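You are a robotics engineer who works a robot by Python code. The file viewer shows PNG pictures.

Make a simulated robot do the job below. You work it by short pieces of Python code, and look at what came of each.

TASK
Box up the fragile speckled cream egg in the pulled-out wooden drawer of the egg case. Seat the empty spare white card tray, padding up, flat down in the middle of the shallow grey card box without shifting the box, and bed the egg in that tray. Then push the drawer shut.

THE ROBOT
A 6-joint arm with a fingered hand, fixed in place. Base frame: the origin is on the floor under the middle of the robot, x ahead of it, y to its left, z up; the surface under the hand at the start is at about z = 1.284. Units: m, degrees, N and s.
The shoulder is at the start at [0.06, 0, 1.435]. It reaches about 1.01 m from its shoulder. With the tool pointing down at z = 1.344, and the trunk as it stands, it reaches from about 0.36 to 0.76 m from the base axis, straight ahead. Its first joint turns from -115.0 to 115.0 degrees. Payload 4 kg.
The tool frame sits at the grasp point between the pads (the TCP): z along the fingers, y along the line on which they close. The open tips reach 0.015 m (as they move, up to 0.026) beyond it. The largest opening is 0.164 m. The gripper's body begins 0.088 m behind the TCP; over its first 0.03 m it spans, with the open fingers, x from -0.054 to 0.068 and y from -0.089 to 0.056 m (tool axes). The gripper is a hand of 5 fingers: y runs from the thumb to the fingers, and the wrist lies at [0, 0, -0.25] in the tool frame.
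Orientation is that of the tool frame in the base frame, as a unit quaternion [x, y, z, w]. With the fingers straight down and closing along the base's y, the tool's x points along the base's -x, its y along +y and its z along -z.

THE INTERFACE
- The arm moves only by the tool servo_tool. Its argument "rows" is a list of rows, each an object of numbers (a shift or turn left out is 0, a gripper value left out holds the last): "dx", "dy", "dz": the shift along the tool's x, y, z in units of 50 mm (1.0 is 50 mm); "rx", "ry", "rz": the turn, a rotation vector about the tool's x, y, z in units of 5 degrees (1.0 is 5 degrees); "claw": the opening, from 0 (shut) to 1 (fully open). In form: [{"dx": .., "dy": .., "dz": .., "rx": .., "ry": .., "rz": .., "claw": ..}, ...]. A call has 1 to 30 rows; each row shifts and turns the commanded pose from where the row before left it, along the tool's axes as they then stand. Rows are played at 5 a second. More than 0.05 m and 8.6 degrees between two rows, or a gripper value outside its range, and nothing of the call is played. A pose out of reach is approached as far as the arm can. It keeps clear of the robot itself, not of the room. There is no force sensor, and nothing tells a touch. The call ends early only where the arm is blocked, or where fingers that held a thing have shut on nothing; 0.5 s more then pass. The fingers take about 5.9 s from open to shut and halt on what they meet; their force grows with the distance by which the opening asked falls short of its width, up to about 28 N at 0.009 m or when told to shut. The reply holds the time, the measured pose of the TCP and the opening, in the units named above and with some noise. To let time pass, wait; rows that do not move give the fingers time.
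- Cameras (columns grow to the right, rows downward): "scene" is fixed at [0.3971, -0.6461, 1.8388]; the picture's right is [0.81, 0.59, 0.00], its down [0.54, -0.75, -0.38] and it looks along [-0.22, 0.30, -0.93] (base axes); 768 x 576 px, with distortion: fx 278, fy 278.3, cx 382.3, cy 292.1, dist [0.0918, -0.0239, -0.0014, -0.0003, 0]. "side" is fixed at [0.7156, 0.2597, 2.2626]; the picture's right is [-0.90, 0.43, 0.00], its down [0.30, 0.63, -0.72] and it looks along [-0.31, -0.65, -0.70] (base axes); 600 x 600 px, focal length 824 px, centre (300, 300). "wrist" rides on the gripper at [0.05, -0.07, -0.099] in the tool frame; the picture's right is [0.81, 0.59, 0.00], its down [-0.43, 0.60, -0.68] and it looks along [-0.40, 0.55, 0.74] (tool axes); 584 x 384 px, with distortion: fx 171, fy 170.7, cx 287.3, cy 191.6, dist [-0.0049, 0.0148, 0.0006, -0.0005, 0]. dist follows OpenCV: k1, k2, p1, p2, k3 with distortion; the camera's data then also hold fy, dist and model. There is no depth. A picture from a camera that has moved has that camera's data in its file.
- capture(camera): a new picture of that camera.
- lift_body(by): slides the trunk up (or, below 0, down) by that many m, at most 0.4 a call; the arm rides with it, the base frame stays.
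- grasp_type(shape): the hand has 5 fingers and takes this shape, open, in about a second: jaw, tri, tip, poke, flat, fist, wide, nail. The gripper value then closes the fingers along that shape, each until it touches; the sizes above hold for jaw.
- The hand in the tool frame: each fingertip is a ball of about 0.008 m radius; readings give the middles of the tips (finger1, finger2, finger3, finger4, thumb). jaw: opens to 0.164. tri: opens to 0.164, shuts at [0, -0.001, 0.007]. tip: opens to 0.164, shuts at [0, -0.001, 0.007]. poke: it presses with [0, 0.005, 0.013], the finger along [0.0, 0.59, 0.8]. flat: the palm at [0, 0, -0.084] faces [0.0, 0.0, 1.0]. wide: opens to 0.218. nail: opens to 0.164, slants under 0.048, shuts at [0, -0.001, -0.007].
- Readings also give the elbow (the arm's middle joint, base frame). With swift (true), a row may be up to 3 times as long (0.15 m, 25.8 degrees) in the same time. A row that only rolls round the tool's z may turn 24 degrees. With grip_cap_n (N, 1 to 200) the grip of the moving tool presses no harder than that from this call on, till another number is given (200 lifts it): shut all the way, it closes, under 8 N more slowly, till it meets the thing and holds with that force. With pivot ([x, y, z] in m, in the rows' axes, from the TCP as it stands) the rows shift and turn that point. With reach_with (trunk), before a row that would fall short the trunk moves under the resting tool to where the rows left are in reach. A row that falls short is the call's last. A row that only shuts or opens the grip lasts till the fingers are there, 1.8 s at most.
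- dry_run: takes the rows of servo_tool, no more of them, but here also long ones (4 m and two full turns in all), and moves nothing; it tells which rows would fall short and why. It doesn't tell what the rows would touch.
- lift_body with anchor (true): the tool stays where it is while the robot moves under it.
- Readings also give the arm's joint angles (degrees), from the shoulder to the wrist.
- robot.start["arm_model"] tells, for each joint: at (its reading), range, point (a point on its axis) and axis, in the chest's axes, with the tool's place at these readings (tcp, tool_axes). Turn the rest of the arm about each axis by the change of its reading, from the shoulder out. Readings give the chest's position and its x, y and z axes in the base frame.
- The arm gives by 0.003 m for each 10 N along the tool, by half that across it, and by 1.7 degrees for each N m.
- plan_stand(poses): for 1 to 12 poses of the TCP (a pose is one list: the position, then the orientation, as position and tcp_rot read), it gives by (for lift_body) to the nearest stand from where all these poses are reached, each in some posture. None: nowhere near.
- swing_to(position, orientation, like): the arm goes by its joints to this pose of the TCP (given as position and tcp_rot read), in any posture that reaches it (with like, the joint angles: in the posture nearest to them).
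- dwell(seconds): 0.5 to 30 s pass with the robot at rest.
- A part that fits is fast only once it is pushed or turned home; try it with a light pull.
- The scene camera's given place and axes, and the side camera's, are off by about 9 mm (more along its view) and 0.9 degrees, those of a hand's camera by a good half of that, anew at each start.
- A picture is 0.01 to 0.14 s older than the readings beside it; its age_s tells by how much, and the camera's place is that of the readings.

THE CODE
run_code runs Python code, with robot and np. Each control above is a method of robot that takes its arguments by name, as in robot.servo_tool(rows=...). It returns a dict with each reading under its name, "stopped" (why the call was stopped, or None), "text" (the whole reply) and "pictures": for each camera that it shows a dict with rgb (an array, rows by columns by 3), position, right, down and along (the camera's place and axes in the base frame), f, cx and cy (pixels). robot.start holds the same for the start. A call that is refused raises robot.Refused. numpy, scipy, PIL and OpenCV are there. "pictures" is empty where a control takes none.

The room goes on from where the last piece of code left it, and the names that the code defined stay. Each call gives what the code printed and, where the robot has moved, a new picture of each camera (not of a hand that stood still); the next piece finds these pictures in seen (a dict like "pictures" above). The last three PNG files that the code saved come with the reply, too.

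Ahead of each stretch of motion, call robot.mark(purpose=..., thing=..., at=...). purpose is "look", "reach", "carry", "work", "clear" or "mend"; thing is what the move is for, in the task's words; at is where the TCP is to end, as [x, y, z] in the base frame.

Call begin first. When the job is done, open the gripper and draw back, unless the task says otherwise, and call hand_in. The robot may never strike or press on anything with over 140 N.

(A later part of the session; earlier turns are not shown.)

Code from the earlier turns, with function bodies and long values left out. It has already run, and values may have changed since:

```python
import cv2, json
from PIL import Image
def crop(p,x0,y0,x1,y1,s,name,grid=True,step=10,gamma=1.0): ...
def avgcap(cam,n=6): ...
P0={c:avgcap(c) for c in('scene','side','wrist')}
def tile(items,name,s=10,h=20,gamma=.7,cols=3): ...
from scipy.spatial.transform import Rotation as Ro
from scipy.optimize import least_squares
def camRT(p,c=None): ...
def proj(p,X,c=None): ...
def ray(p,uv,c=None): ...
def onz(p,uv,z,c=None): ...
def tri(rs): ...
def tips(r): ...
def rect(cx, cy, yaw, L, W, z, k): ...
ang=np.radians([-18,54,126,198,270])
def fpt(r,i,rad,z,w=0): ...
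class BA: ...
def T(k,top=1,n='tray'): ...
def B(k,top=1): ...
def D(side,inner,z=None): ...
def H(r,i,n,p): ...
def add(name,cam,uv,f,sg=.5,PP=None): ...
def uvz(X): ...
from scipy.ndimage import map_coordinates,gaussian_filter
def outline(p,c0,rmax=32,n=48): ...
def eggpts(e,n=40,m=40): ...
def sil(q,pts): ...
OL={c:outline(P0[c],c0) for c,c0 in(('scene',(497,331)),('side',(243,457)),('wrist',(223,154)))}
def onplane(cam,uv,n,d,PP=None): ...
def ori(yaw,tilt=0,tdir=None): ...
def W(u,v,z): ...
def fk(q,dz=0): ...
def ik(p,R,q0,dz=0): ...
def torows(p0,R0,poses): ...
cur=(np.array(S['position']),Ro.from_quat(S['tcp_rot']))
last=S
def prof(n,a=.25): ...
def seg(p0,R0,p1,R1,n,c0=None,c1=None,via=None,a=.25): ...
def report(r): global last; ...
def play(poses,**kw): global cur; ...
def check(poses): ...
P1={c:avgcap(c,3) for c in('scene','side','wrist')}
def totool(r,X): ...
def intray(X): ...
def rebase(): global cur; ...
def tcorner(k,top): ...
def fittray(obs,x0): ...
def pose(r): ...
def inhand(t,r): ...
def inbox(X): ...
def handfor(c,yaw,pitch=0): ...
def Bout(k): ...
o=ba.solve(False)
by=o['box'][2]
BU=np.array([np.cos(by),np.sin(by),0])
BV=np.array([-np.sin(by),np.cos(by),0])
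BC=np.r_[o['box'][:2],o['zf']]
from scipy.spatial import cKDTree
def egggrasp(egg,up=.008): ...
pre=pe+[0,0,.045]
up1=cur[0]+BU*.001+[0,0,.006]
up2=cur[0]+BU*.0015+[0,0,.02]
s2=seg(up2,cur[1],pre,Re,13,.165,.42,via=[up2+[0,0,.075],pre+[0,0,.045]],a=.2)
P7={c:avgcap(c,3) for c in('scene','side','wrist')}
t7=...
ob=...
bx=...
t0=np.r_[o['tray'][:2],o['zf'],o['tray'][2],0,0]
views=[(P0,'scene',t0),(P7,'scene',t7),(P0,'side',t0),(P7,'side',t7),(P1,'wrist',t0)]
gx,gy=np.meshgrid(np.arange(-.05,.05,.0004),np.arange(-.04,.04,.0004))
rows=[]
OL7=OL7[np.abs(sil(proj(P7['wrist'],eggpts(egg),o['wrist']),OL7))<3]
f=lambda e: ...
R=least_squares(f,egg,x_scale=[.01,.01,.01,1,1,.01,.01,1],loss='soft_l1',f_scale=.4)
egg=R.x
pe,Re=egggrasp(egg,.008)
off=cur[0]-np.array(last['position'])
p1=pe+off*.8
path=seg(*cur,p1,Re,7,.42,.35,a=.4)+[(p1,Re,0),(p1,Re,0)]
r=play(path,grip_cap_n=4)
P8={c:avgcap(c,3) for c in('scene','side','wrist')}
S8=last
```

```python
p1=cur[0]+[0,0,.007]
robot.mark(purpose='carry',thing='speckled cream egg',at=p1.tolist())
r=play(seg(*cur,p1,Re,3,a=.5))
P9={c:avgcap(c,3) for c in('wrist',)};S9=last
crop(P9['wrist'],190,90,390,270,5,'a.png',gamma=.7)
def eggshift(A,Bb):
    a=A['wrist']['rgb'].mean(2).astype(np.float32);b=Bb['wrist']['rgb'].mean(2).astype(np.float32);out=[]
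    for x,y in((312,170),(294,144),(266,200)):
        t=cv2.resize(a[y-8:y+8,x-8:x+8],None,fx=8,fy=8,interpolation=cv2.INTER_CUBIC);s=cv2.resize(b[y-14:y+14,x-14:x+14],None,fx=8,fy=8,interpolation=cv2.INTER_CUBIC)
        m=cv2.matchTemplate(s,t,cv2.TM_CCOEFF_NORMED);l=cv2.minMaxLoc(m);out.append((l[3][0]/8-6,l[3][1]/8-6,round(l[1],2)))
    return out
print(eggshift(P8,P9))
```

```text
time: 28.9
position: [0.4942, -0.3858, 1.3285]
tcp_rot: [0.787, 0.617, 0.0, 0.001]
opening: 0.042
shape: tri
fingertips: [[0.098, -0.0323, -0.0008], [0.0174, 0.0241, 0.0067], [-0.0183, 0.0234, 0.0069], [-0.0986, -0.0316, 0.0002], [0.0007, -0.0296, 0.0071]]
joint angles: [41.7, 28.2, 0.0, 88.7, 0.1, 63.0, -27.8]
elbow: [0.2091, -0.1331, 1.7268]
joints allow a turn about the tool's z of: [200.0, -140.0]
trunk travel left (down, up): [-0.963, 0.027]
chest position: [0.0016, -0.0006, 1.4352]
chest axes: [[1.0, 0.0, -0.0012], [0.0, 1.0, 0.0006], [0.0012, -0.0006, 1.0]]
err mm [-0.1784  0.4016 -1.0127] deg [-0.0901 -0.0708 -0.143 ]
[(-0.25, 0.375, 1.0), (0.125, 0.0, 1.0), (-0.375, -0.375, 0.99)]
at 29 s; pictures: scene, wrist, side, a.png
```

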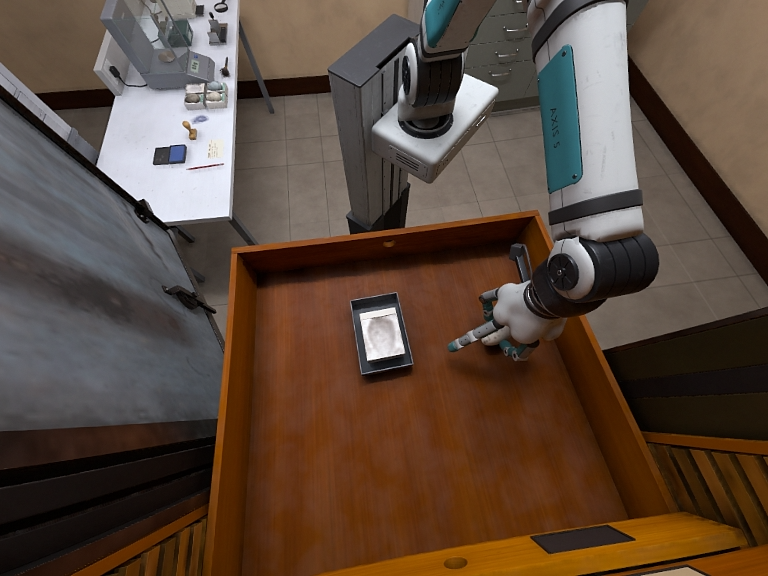

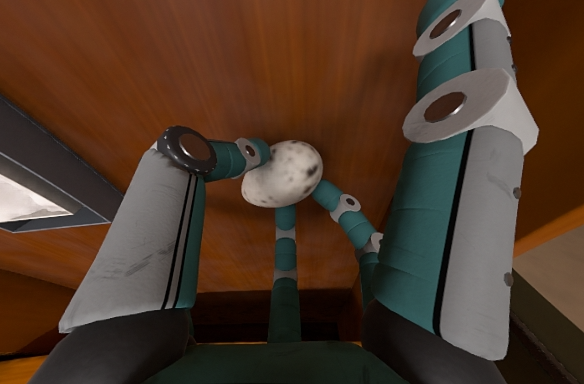

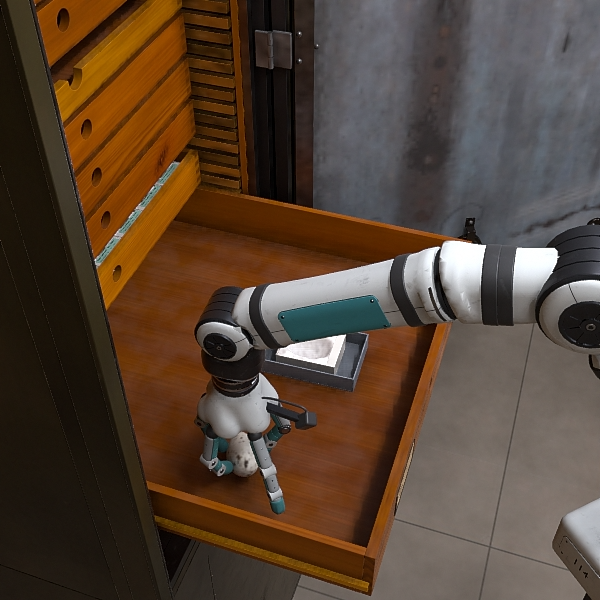

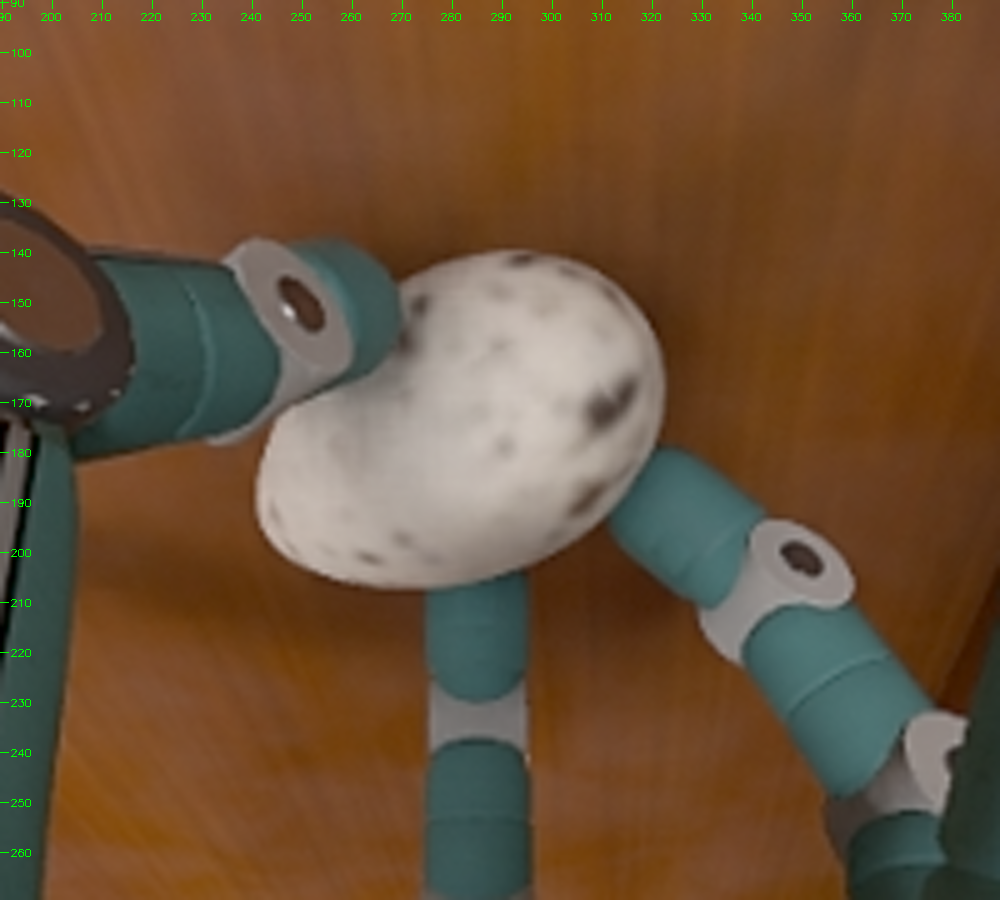

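```python
O8=outline(P8['wrist'],(284,174),52,72);O8=O8[~((O8[:,0]<274)&(O8[:,1]<176))]
O8=O8[np.abs(sil(proj(P8['wrist'],eggpts(egg),o['wrist']),O8))<4]
def mk(x): e=egg.copy();e[[0,1,3]]=x;return e
R=least_squares(lambda x:sil(proj(P8['wrist'],eggpts(mk(x)),o['wrist']),O8),egg[[0,1,3]],x_scale=[.01,.01,1],loss='soft_l1',f_scale=.4);e8=mk(R.x)
eh=totool(S8,e8[:3]);dyaw=np.degrees(e8[3]-egg[3]);print(len(O8),R.fun.std(),eh,dyaw)
TC=np.r_[t7[:2],BC[2]+.002]
Rp=ori(np.degrees(t7[3])+90-dyaw)
p1=TC+BU*.005+[0,0,.064]-Rp.apply(eh)+[0,0,.001]
path=seg(*cur,p1,Rp,18,via=[cur[0]+[0,0,.055],p1+[0,0,.016]],a=.3)
for p,R,c in path: print(inbox(p+R.apply(eh)-[0,0,.0226]).round(3),inbox(p+R.apply([-.095,-.03,.011])).round(3))
check(path)
robot.mark(purpose='carry',thing='speckled cream egg',at=p1.tolist())
r=play(path)
P10={c:avgcap(c,3) for c in('scene','side','wrist')};S10=last
print(eggshift(P8,P10),inbox(pose(r)[0]+pose(r)[1].apply(eh)))
crop(P10['wrist'],170,50,400,260,5,'a.png',gamma=.7)
crop(P10['side'],245,285,395,415,8,'b.png',gamma=.7)
crop(P10['scene'],335,280,430,390,9,'c.png')
for k in('FL','FR','BR','BL'):print(k,proj(P10['wrist'],t7[:3]+Ro.from_euler('ZYX',t7[3:]).apply(tcorner(k,1)),o['wrist']))
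```

```text
44 0.42958733024365164 [-0.005  -0.0033  0.0145] -0.23653733488597808
[0.04  0.225 0.01 ] [0.06  0.133 0.036]
[0.04  0.224 0.013] [0.062 0.133 0.039]
[0.039 0.222 0.019] [0.066 0.132 0.045]
[0.039 0.216 0.025] [0.07  0.128 0.051]
[0.038 0.205 0.033] [0.075 0.119 0.059]
[0.035 0.186 0.041] [0.08  0.104 0.067]
[0.032 0.164 0.046] [0.084 0.085 0.072]
[0.029 0.139 0.05 ] [0.087 0.065 0.076]
[0.025 0.113 0.053] [0.089 0.044 0.079]
[0.021 0.086 0.054] [0.091 0.023 0.08 ]
[0.018 0.061 0.054] [0.092 0.004 0.081]
[0.015 0.039 0.053] [ 0.094 -0.011  0.08 ]
[0.012 0.021 0.052] [ 0.095 -0.023  0.078]
[0.011 0.01  0.049] [ 0.097 -0.028  0.075]
[0.01  0.004 0.047] [ 0.098 -0.028  0.073]
[0.01  0.002 0.046] [ 0.099 -0.027  0.072]
[0.01  0.002 0.045] [ 0.099 -0.025  0.071]
[0.01  0.002 0.044] [ 0.1   -0.025  0.07 ]
every row is in reach
fingertips at the last pose, as now bent (base frame): [[0.222, -0.486, 1.365], [0.319, -0.498, 1.357], [0.346, -0.522, 1.357], [0.367, -0.618, 1.364], [0.297, -0.55, 1.358]]
time: 33.4
position: [0.3163, -0.5285, 1.3649]
tcp_rot: [0.362, 0.932, 0.0, -0.002]
opening: 0.042
shape: tri
fingertips: [[0.097, -0.0318, 0.0019], [0.0174, 0.0241, 0.0067], [-0.0183, 0.0234, 0.0069], [-0.0975, -0.0321, 0.0013], [0.0007, -0.0296, 0.0071]]
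joint angles: [64.0, 27.3, 0.0, 84.8, -0.1, 68.0, -111.5]
elbow: [0.1472, -0.1748, 1.7307]
joints allow a turn about the tool's z of: [280.0, -60.0]
trunk travel left (down, up): [-0.963, 0.027]
chest position: [0.0019, -0.0011, 1.4341]
chest axes: [[1.0, 0.0, -0.0006], [0.0, 1.0, 0.0011], [0.0006, -0.0011, 1.0]]
err mm [ 0.2187 -0.0935 -0.6408] deg [ 0.0828  0.2137 -0.0892]
[(-0.375, -0.5, 0.91), (6.0, 4.0, 0.86), (-0.625, 0.625, 0.68)] [0.0098 0.002  0.0663]
FL [304.2173  75.317 ]
FR [348.3789 153.2243]
BR [268.8293 197.1338]
BL [215.2779 150.5191]
at 33 s; pictures: scene, wrist, side, a.png, b.png, c.png
```

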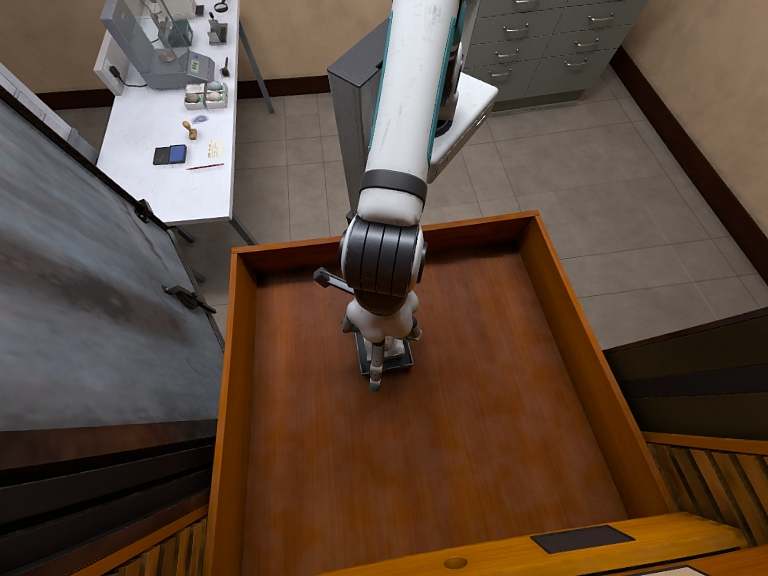

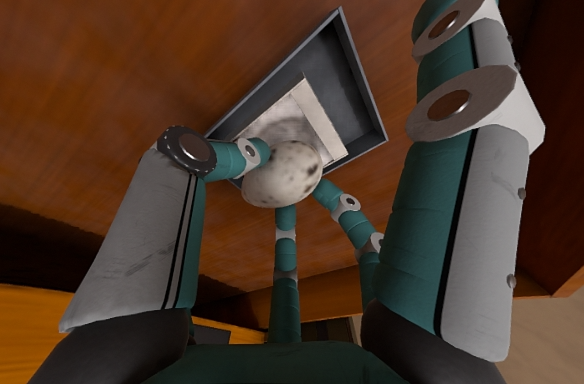

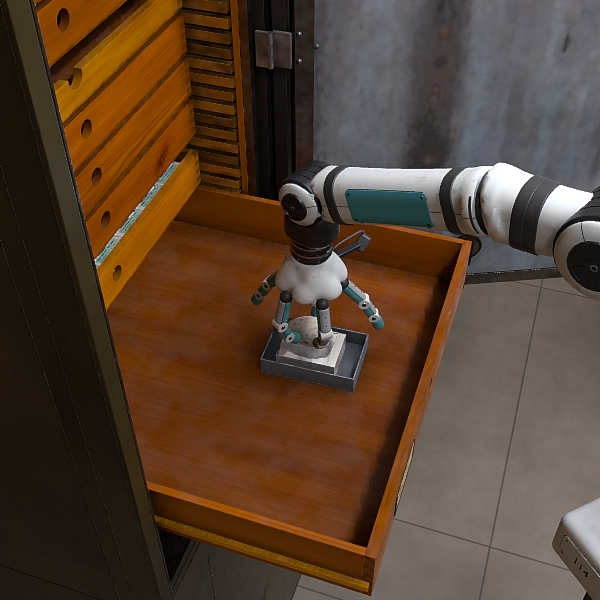

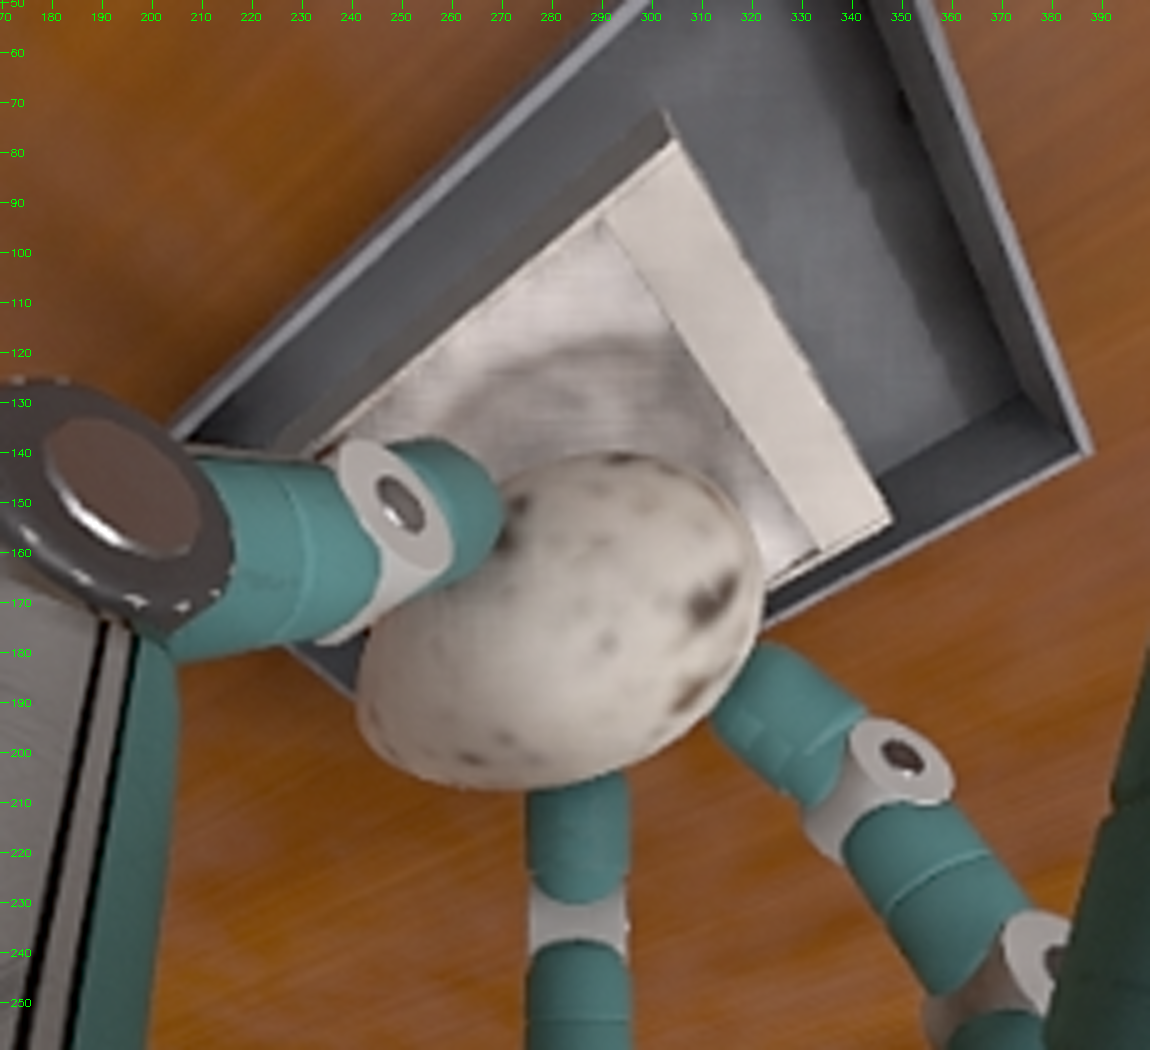

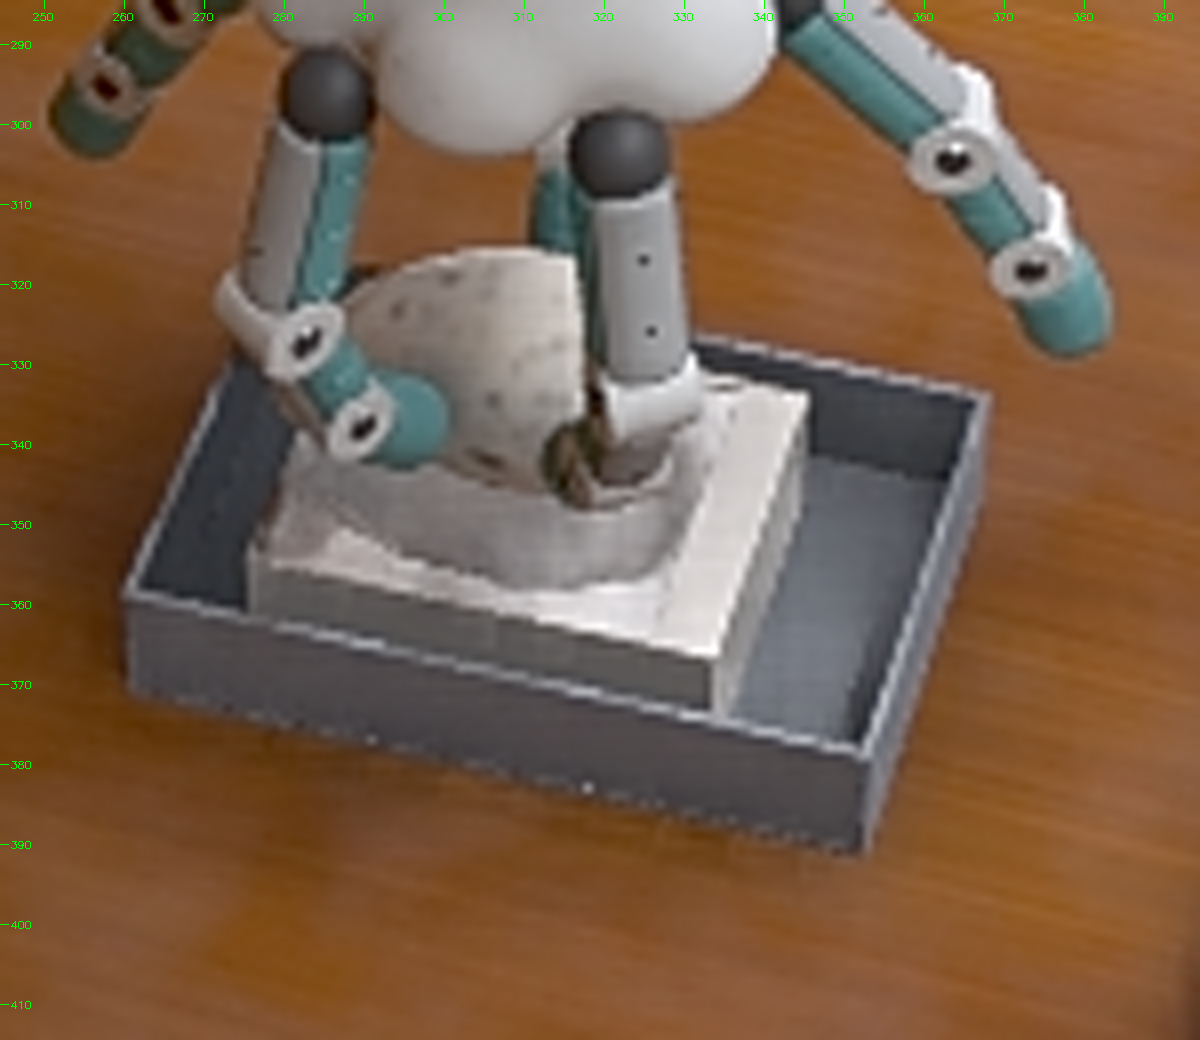

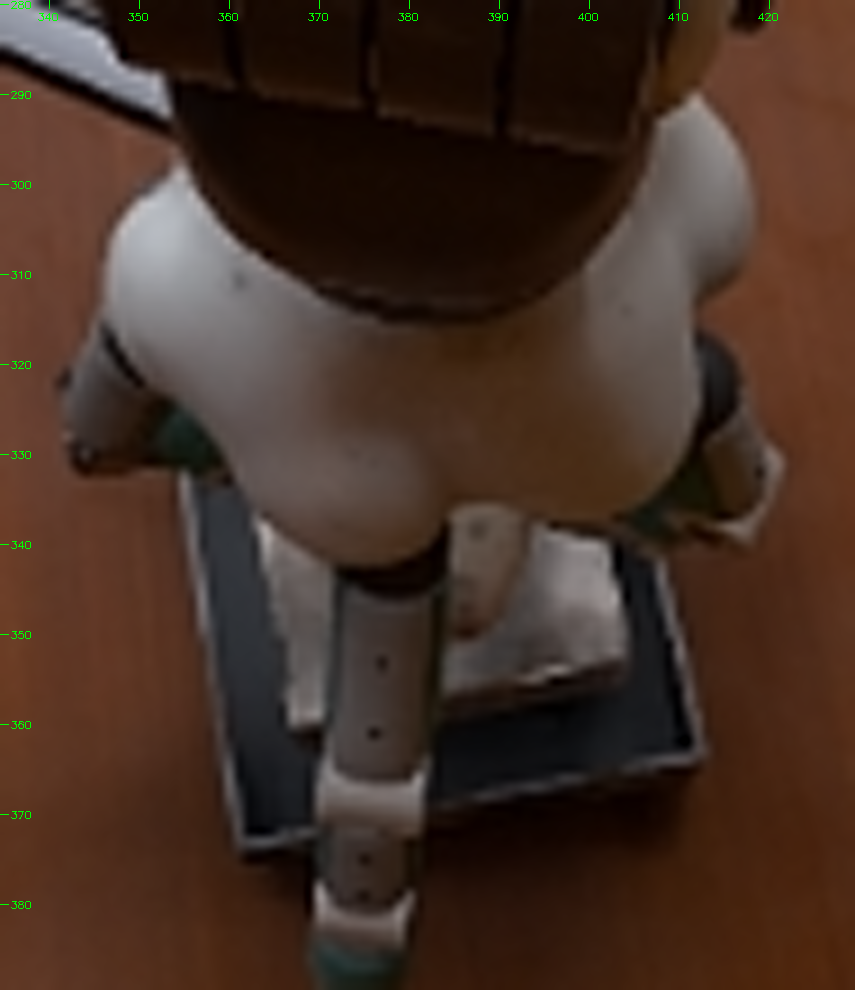

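```python
p0=cur[0];dz=[.001,.004,.009,.0145,.0195,.023,.0252,.0264,.0269,.0272,.0274];du=[0,0,0,0,0,.0005,.0015,.003,.0045,.0058,.0065]
path=[(p0-BU*a-BV*a*.15-[0,0,b],Rp) for a,b in zip(du,dz)]
robot.mark(purpose='carry',thing='speckled cream egg',at=(path[-1][0]-[0,0,.003]).tolist())
r=play(path)
P11={c:avgcap(c,3) for c in('scene','side','wrist')};S11=last
print(eggshift(P10,P11),inbox(pose(r)[0]+pose(r)[1].apply(eh)))
crop(P11['wrist'],170,50,400,260,5,'a.png',gamma=.7)
crop(P11['side'],245,285,395,415,8,'b.png',gamma=.7)
```

```text
time: 36.1
position: [0.3118, -0.5242, 1.3374]
tcp_rot: [0.362, 0.932, 0.0, -0.002]
opening: 0.0424
shape: tri
fingertips: [[0.0969, -0.0305, 0.0006], [0.0174, 0.0241, 0.0067], [-0.0183, 0.0234, 0.0069], [-0.0975, -0.0321, 0.0013], [0.0007, -0.0296, 0.0071]]
joint angles: [64.3, 27.8, 0.0, 88.0, -0.1, 64.3, -111.8]
elbow: [0.1429, -0.1771, 1.7281]
joints allow a turn about the tool's z of: [280.0, -60.0]
trunk travel left (down, up): [-0.963, 0.027]
chest position: [0.0019, -0.0011, 1.4341]
chest axes: [[1.0, 0.0, -0.0005], [0.0, 1.0, 0.0011], [0.0005, -0.0011, 1.0]]
err mm [ 1.1689  0.5328 -0.7408] deg [ 0.0828  0.2137 -0.0892]
[(-0.125, 0.25, 1.0), (1.625, -3.25, 0.61), (-0.125, -0.25, 0.97)] [0.0036 0.0022 0.0388]
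at 36 s; pictures: scene, wrist, side, a.png, b.png
```

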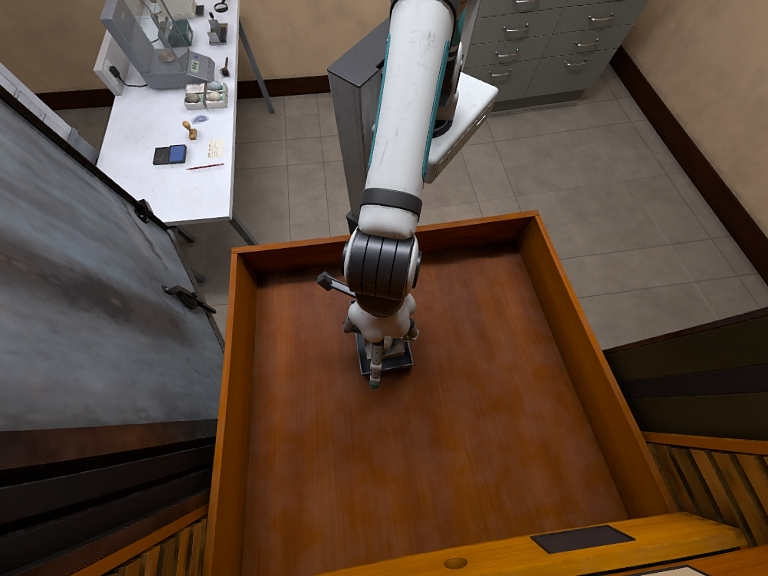

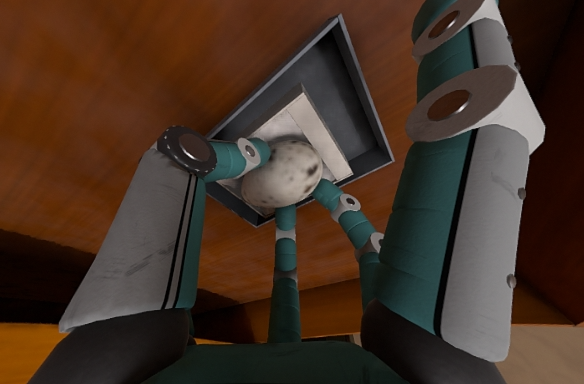

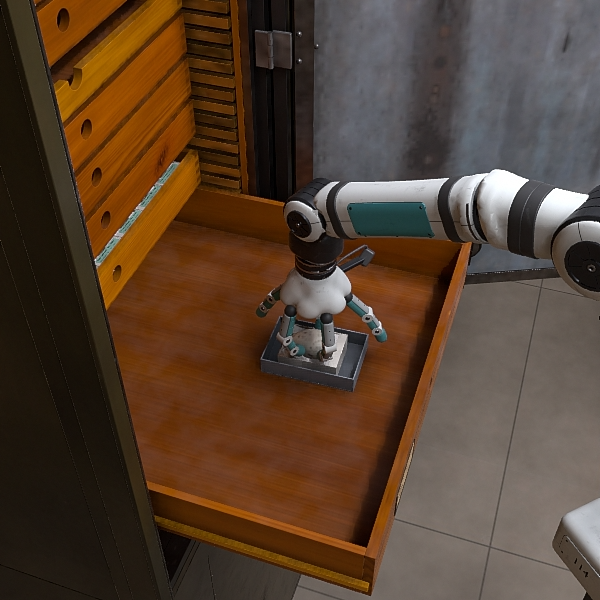

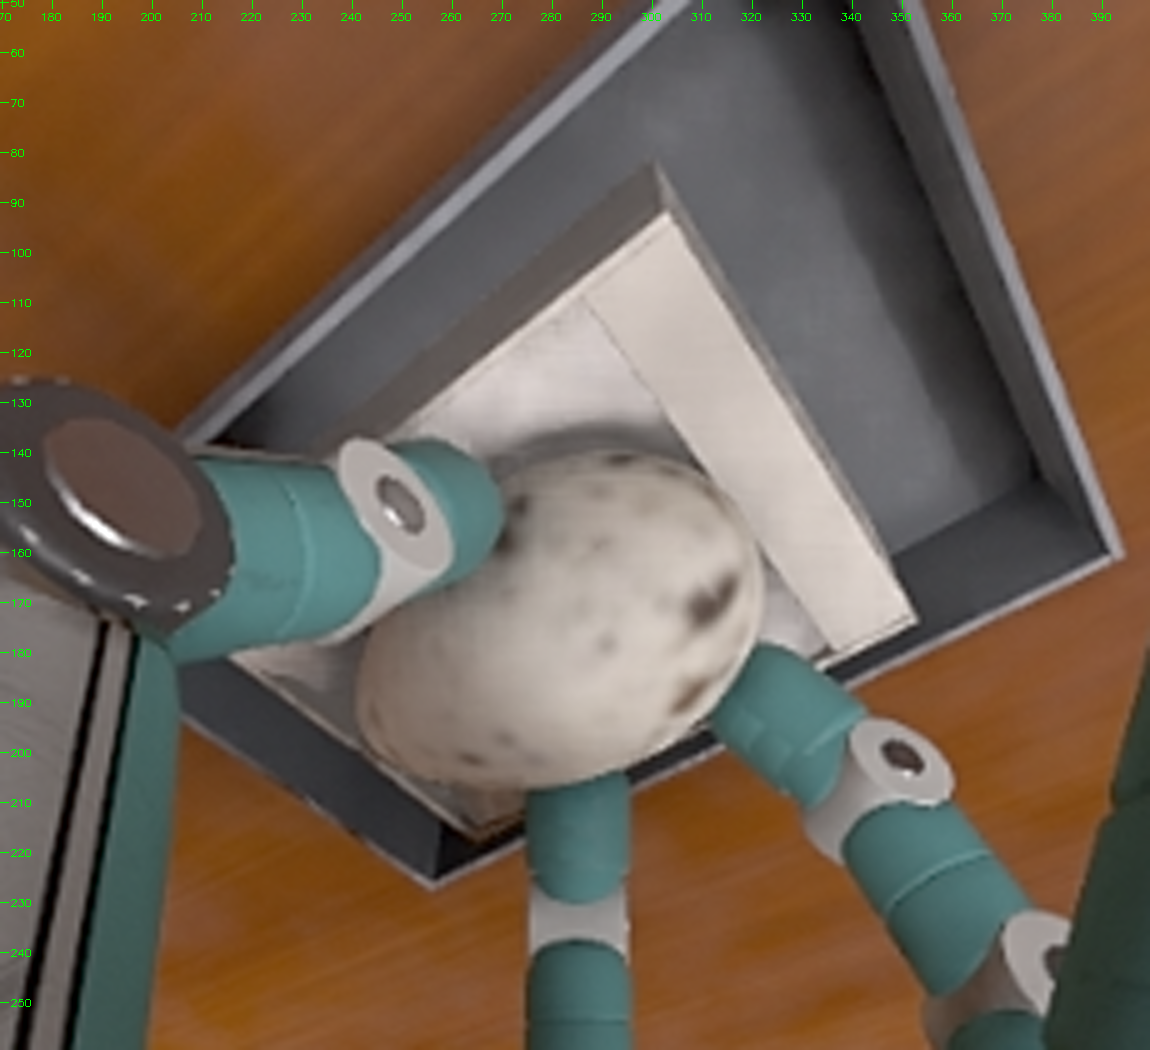

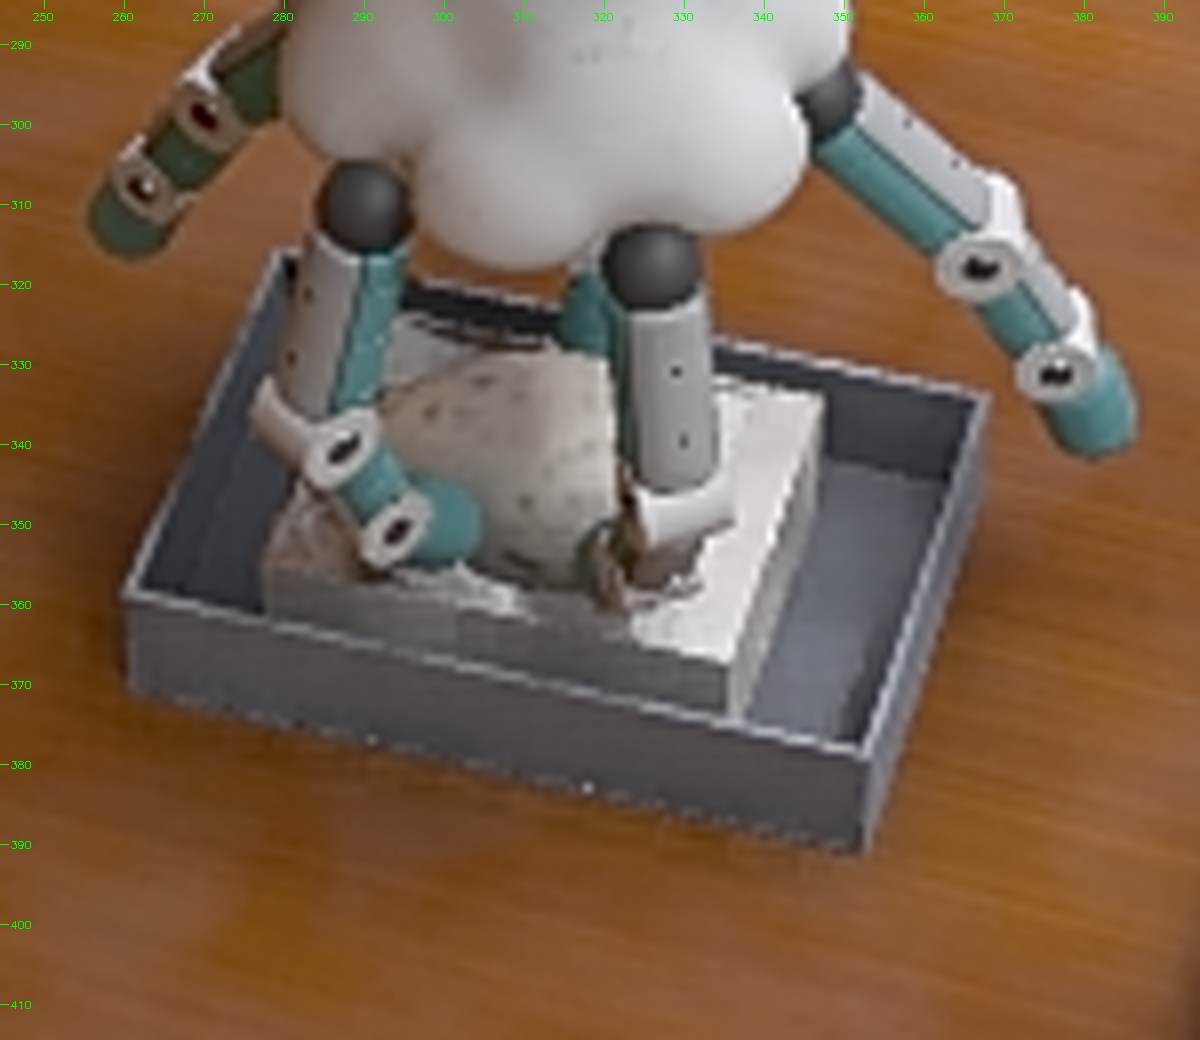

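```python
p1=cur[0]+BU*.0008-[0,0,.0033]
robot.mark(purpose='carry',thing='speckled cream egg',at=p1.tolist())
r=play(seg(*cur,p1,Rp,3,a=.3))
P12={c:avgcap(c,3) for c in('side','wrist')};S12=last
print(eggshift(P11,P12),inbox(pose(r)[0]+pose(r)[1].apply(eh)),inbox(tips(r)))
crop(P12['wrist'],170,50,400,260,5,'a.png',gamma=.7)
crop(P12['side'],245,285,395,415,8,'b.png',gamma=.7)
```

```text
time: 37.1
position: [0.3116, -0.5246, 1.3345]
tcp_rot: [0.362, 0.932, 0.0, -0.002]
opening: 0.0424
shape: tri
fingertips: [[0.0967, -0.032, 0.0011], [0.0174, 0.0241, 0.0067], [-0.0183, 0.0234, 0.0069], [-0.0975, -0.0321, 0.0013], [0.0007, -0.0296, 0.0071]]
joint angles: [64.3, 28.2, 0.0, 87.9, -0.1, 64.0, -111.8]
elbow: [0.1459, -0.1815, 1.7285]
joints allow a turn about the tool's z of: [280.0, -60.0]
trunk travel left (down, up): [-0.963, 0.027]
chest position: [0.0018, -0.0011, 1.4341]
chest axes: [[1.0, 0.0, -0.0005], [0.0, 1.0, 0.001], [0.0005, -0.001, 1.0]]
err mm [ 0.3791  0.6734 -0.3408] deg [ 0.0828  0.2137 -0.0892]
[(0.0, 0.0, 1.0), (-0.25, 0.625, 0.96), (0.0, 0.0, 1.0)] [0.0037 0.0017 0.0359] [[-0.0979 -0.0271  0.0497]
 [-0.0187  0.0291  0.0438]
 [ 0.017   0.0284  0.0434]
 [ 0.0963 -0.027   0.0488]
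 [-0.0019 -0.0246  0.0434]]
at 37 s; pictures: scene, wrist, side, a.png, b.png
```

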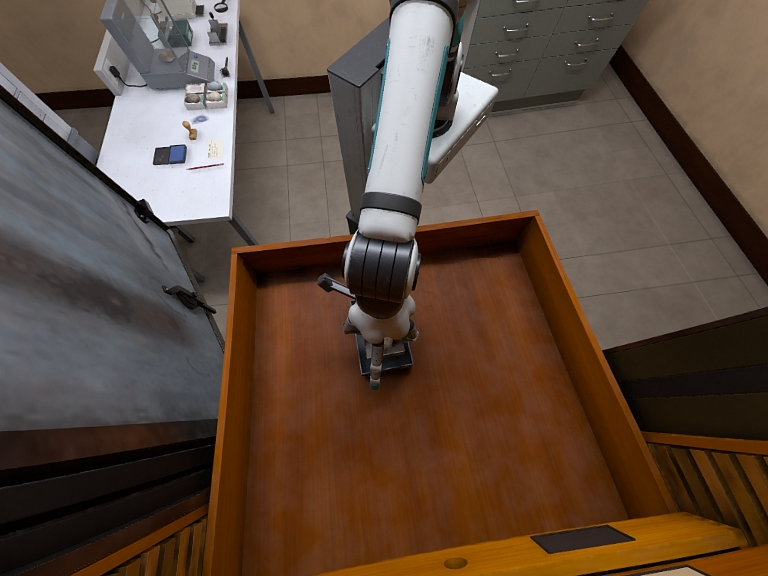

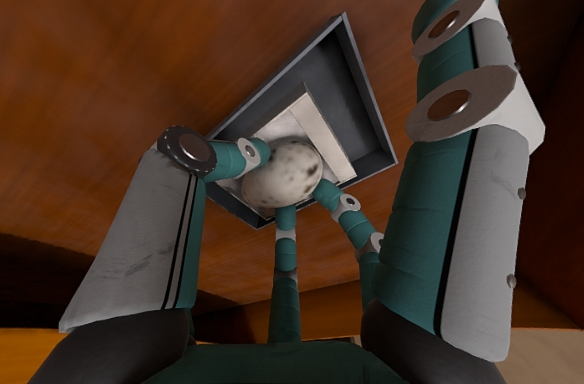

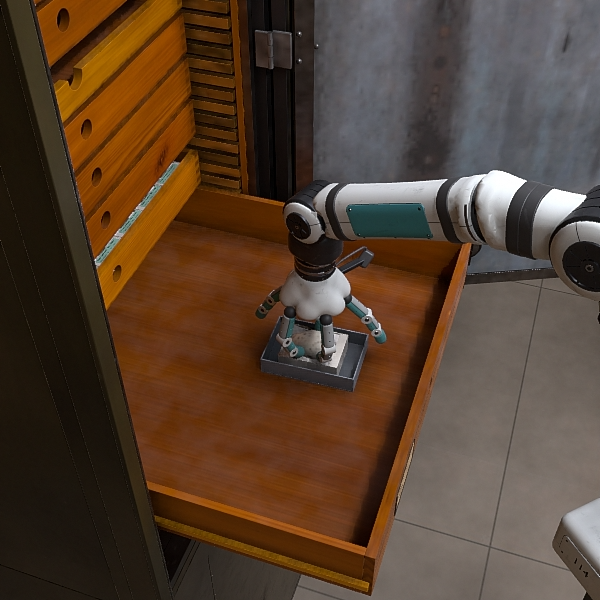

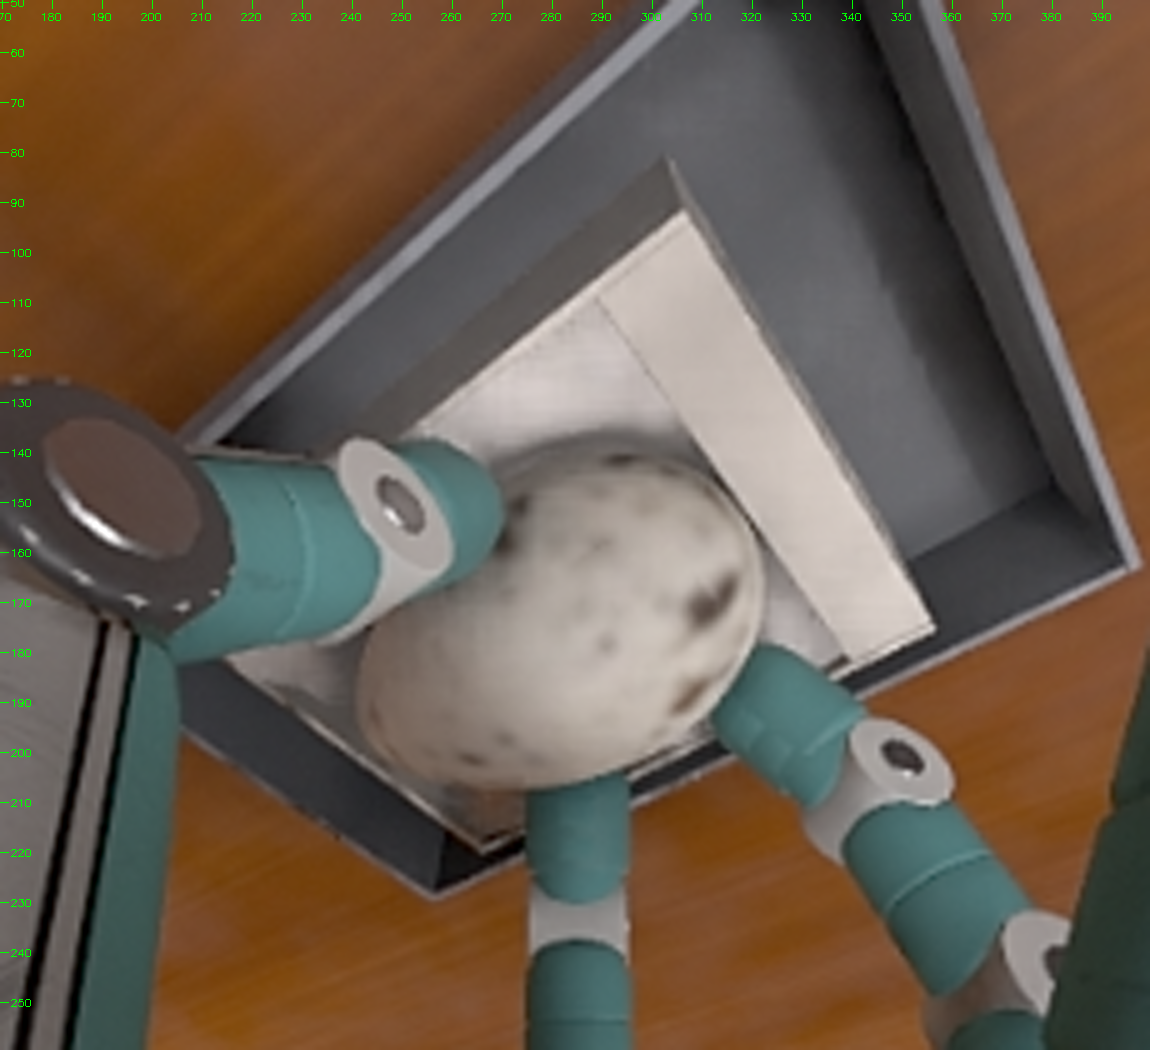

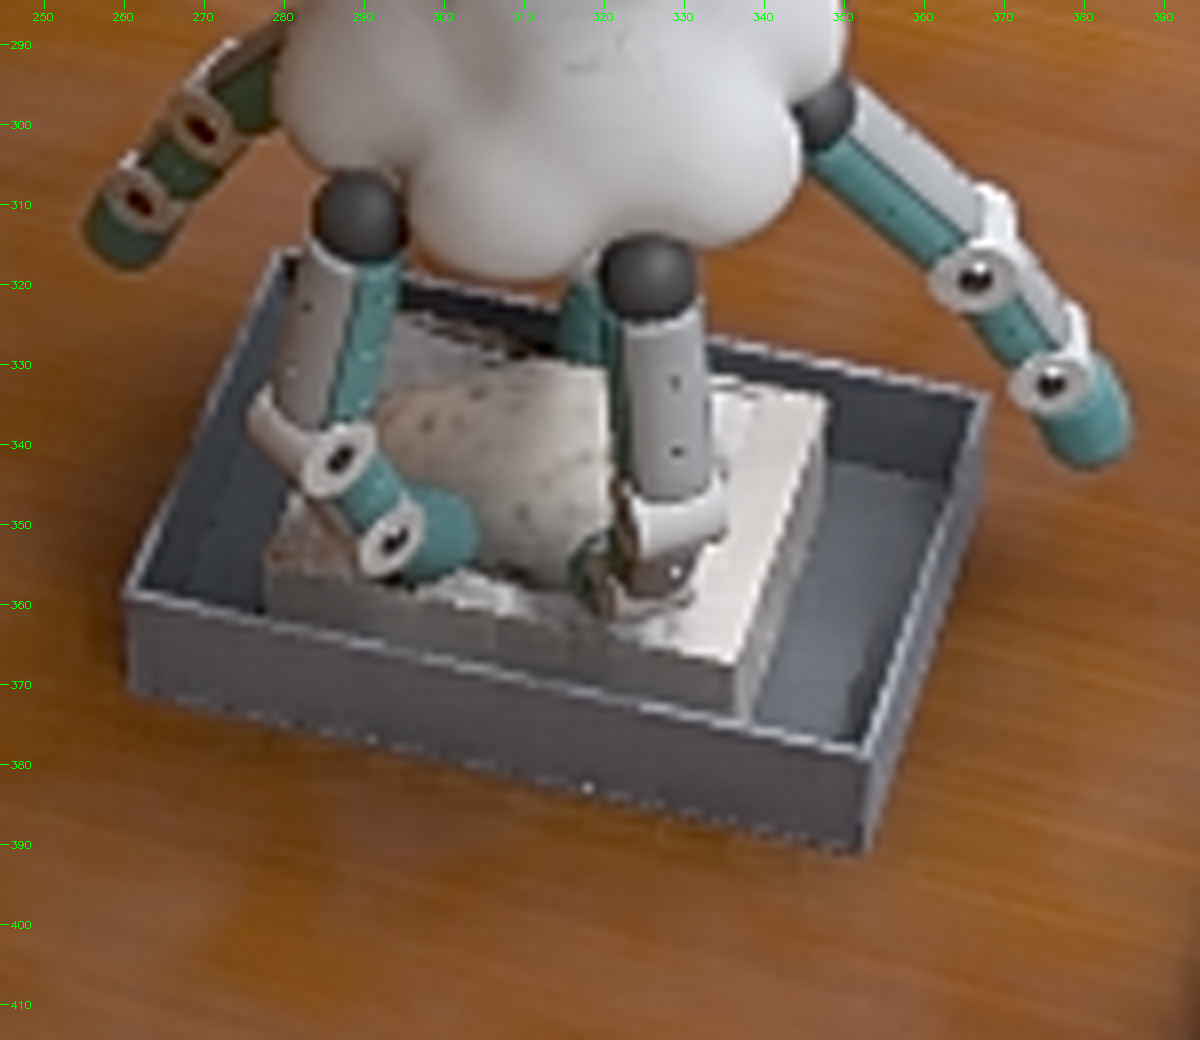

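```python
p1=cur[0]-[0,0,.001]
robot.mark(purpose='clear',thing='speckled cream egg',at=p1.tolist())
r=play([(p1,Rp,None),(p1,Rp,.35),(p1,Rp,.35)])
P13={c:avgcap(c,3) for c in('side','wrist')};S13=last
print(eggshift(P12,P13))
crop(P13['wrist'],170,50,400,260,5,'a.png',gamma=.7)
crop(P13['side'],245,285,395,415,8,'b.png',gamma=.7)
yawD=o['dr'][2];U=np.array([np.cos(yawD),np.sin(yawD),0]);V=np.array([-np.sin(yawD),np.cos(yawD),0]);D0=np.r_[o['dr'][:2],0]
X,e=tri([ray(P0['scene'],(455.5,563),o['scene']),ray(P0['side'],(117,273.5),o['side'])]);print('hole above',uvz(X))
print('own hole',uvz(onplane('scene',(389,243),U,.0135)))
def pushpose(u,v,z,tilt,rad=.05):
    R=ori(np.degrees(yawD),tilt);return W(u-.008,v,z)-R.apply([0,.809*rad,.007]),R
for v in(0,-.06):
  for u,z,tilt in((-.025,1.43,15),(-.02,1.335,15),(-.02,1.335,22),(-.02,1.335,30),(.1,1.335,40),(.25,1.335,50),(.5,1.335,50),(.5,1.335,60)):
    q,e=ik(*pushpose(u,v,z,tilt),[65,10,0,110,0,50,-20]);print(v,u,z,tilt,q.round(0),round(e,4))
```

```text
time: 39.2
position: [0.3114, -0.525, 1.3323]
tcp_rot: [0.362, 0.932, 0.001, -0.001]
opening: 0.0585
shape: tri
fingertips: [[0.1103, -0.0366, -0.0081], [0.021, 0.0294, 0.0067], [-0.0219, 0.0292, 0.006], [-0.1091, -0.0366, -0.0083], [0.0, -0.0335, 0.0051]]
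joint angles: [64.4, 28.2, 0.0, 88.1, -0.1, 63.8, -111.9]
elbow: [0.1459, -0.1815, 1.7285]
joints allow a turn about the tool's z of: [280.0, -60.0]
trunk travel left (down, up): [-0.963, 0.027]
chest position: [0.0019, -0.0012, 1.434]
chest axes: [[1.0, 0.0, -0.0005], [0.0, 1.0, 0.0011], [0.0005, -0.0011, 1.0]]
err mm [ 0.1791  0.2734 -1.5408] deg [ 0.1483  0.0655 -0.0892]
[(2.125, 4.75, 1.0), (2.875, 5.0, 0.98), (2.5, 3.875, 0.97)]
hole above [0.4999 0.0009 1.4178]
own hole [0.0135 0.0005 1.3431]
0 -0.025 1.43 15 [ 80. -18.   0. 130.  10.  63. -40.] 0.0326
0 -0.02 1.335 15 [ 79. -18.   0. 145.  13.  42. -43.] 0.0034
0 -0.02 1.335 22 [ 83. -18.   0. 147.  23.  38. -55.] 0.0125
0 -0.02 1.335 30 [ 88. -17.   0. 147.  32.  39. -67.] 0.0294
0 0.1 1.335 40 [  76.   -6.    0.  145.   78.   20. -102.] 0.0
0 0.25 1.335 50 [  67.   15.    0.  128.  121.   20. -137.] 0.0
0 0.5 1.335 50 [ 59.  46.   0.  76.  51.  14. -59.] 0.0
0 0.5 1.335 60 [  59.   47.    0.   82.  121.   14. -129.] 0.0
-0.06 -0.025 1.43 15 [ 89. -18.   0. 130.  12.  60. -50.] 0.0083
-0.06 -0.02 1.335 15 [ 89. -12.   0. 140.  15.  42. -54.] 0.0
-0.06 -0.02 1.335 22 [ 93. -14.   0. 144.  27.  38. -67.] 0.0
-0.06 -0.02 1.335 30 [ 97. -14.   0. 147.  42.  36. -85.] 0.0038
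-0.06 0.1 1.335 40 [  85.   -0.    0.  140.   73.   26. -105.] 0.0
-0.06 0.25 1.335 50 [  75.   18.    0.  123.  107.   23. -128.] 0.0
-0.06 0.5 1.335 50 [ 64.  49.   0.  71.  52.  18. -63.] 0.0
-0.06 0.5 1.335 60 [  64.   49.    0.   77.  105.   17. -116.] 0.0
at 39 s; pictures: scene, wrist, side, a.png, b.png
```

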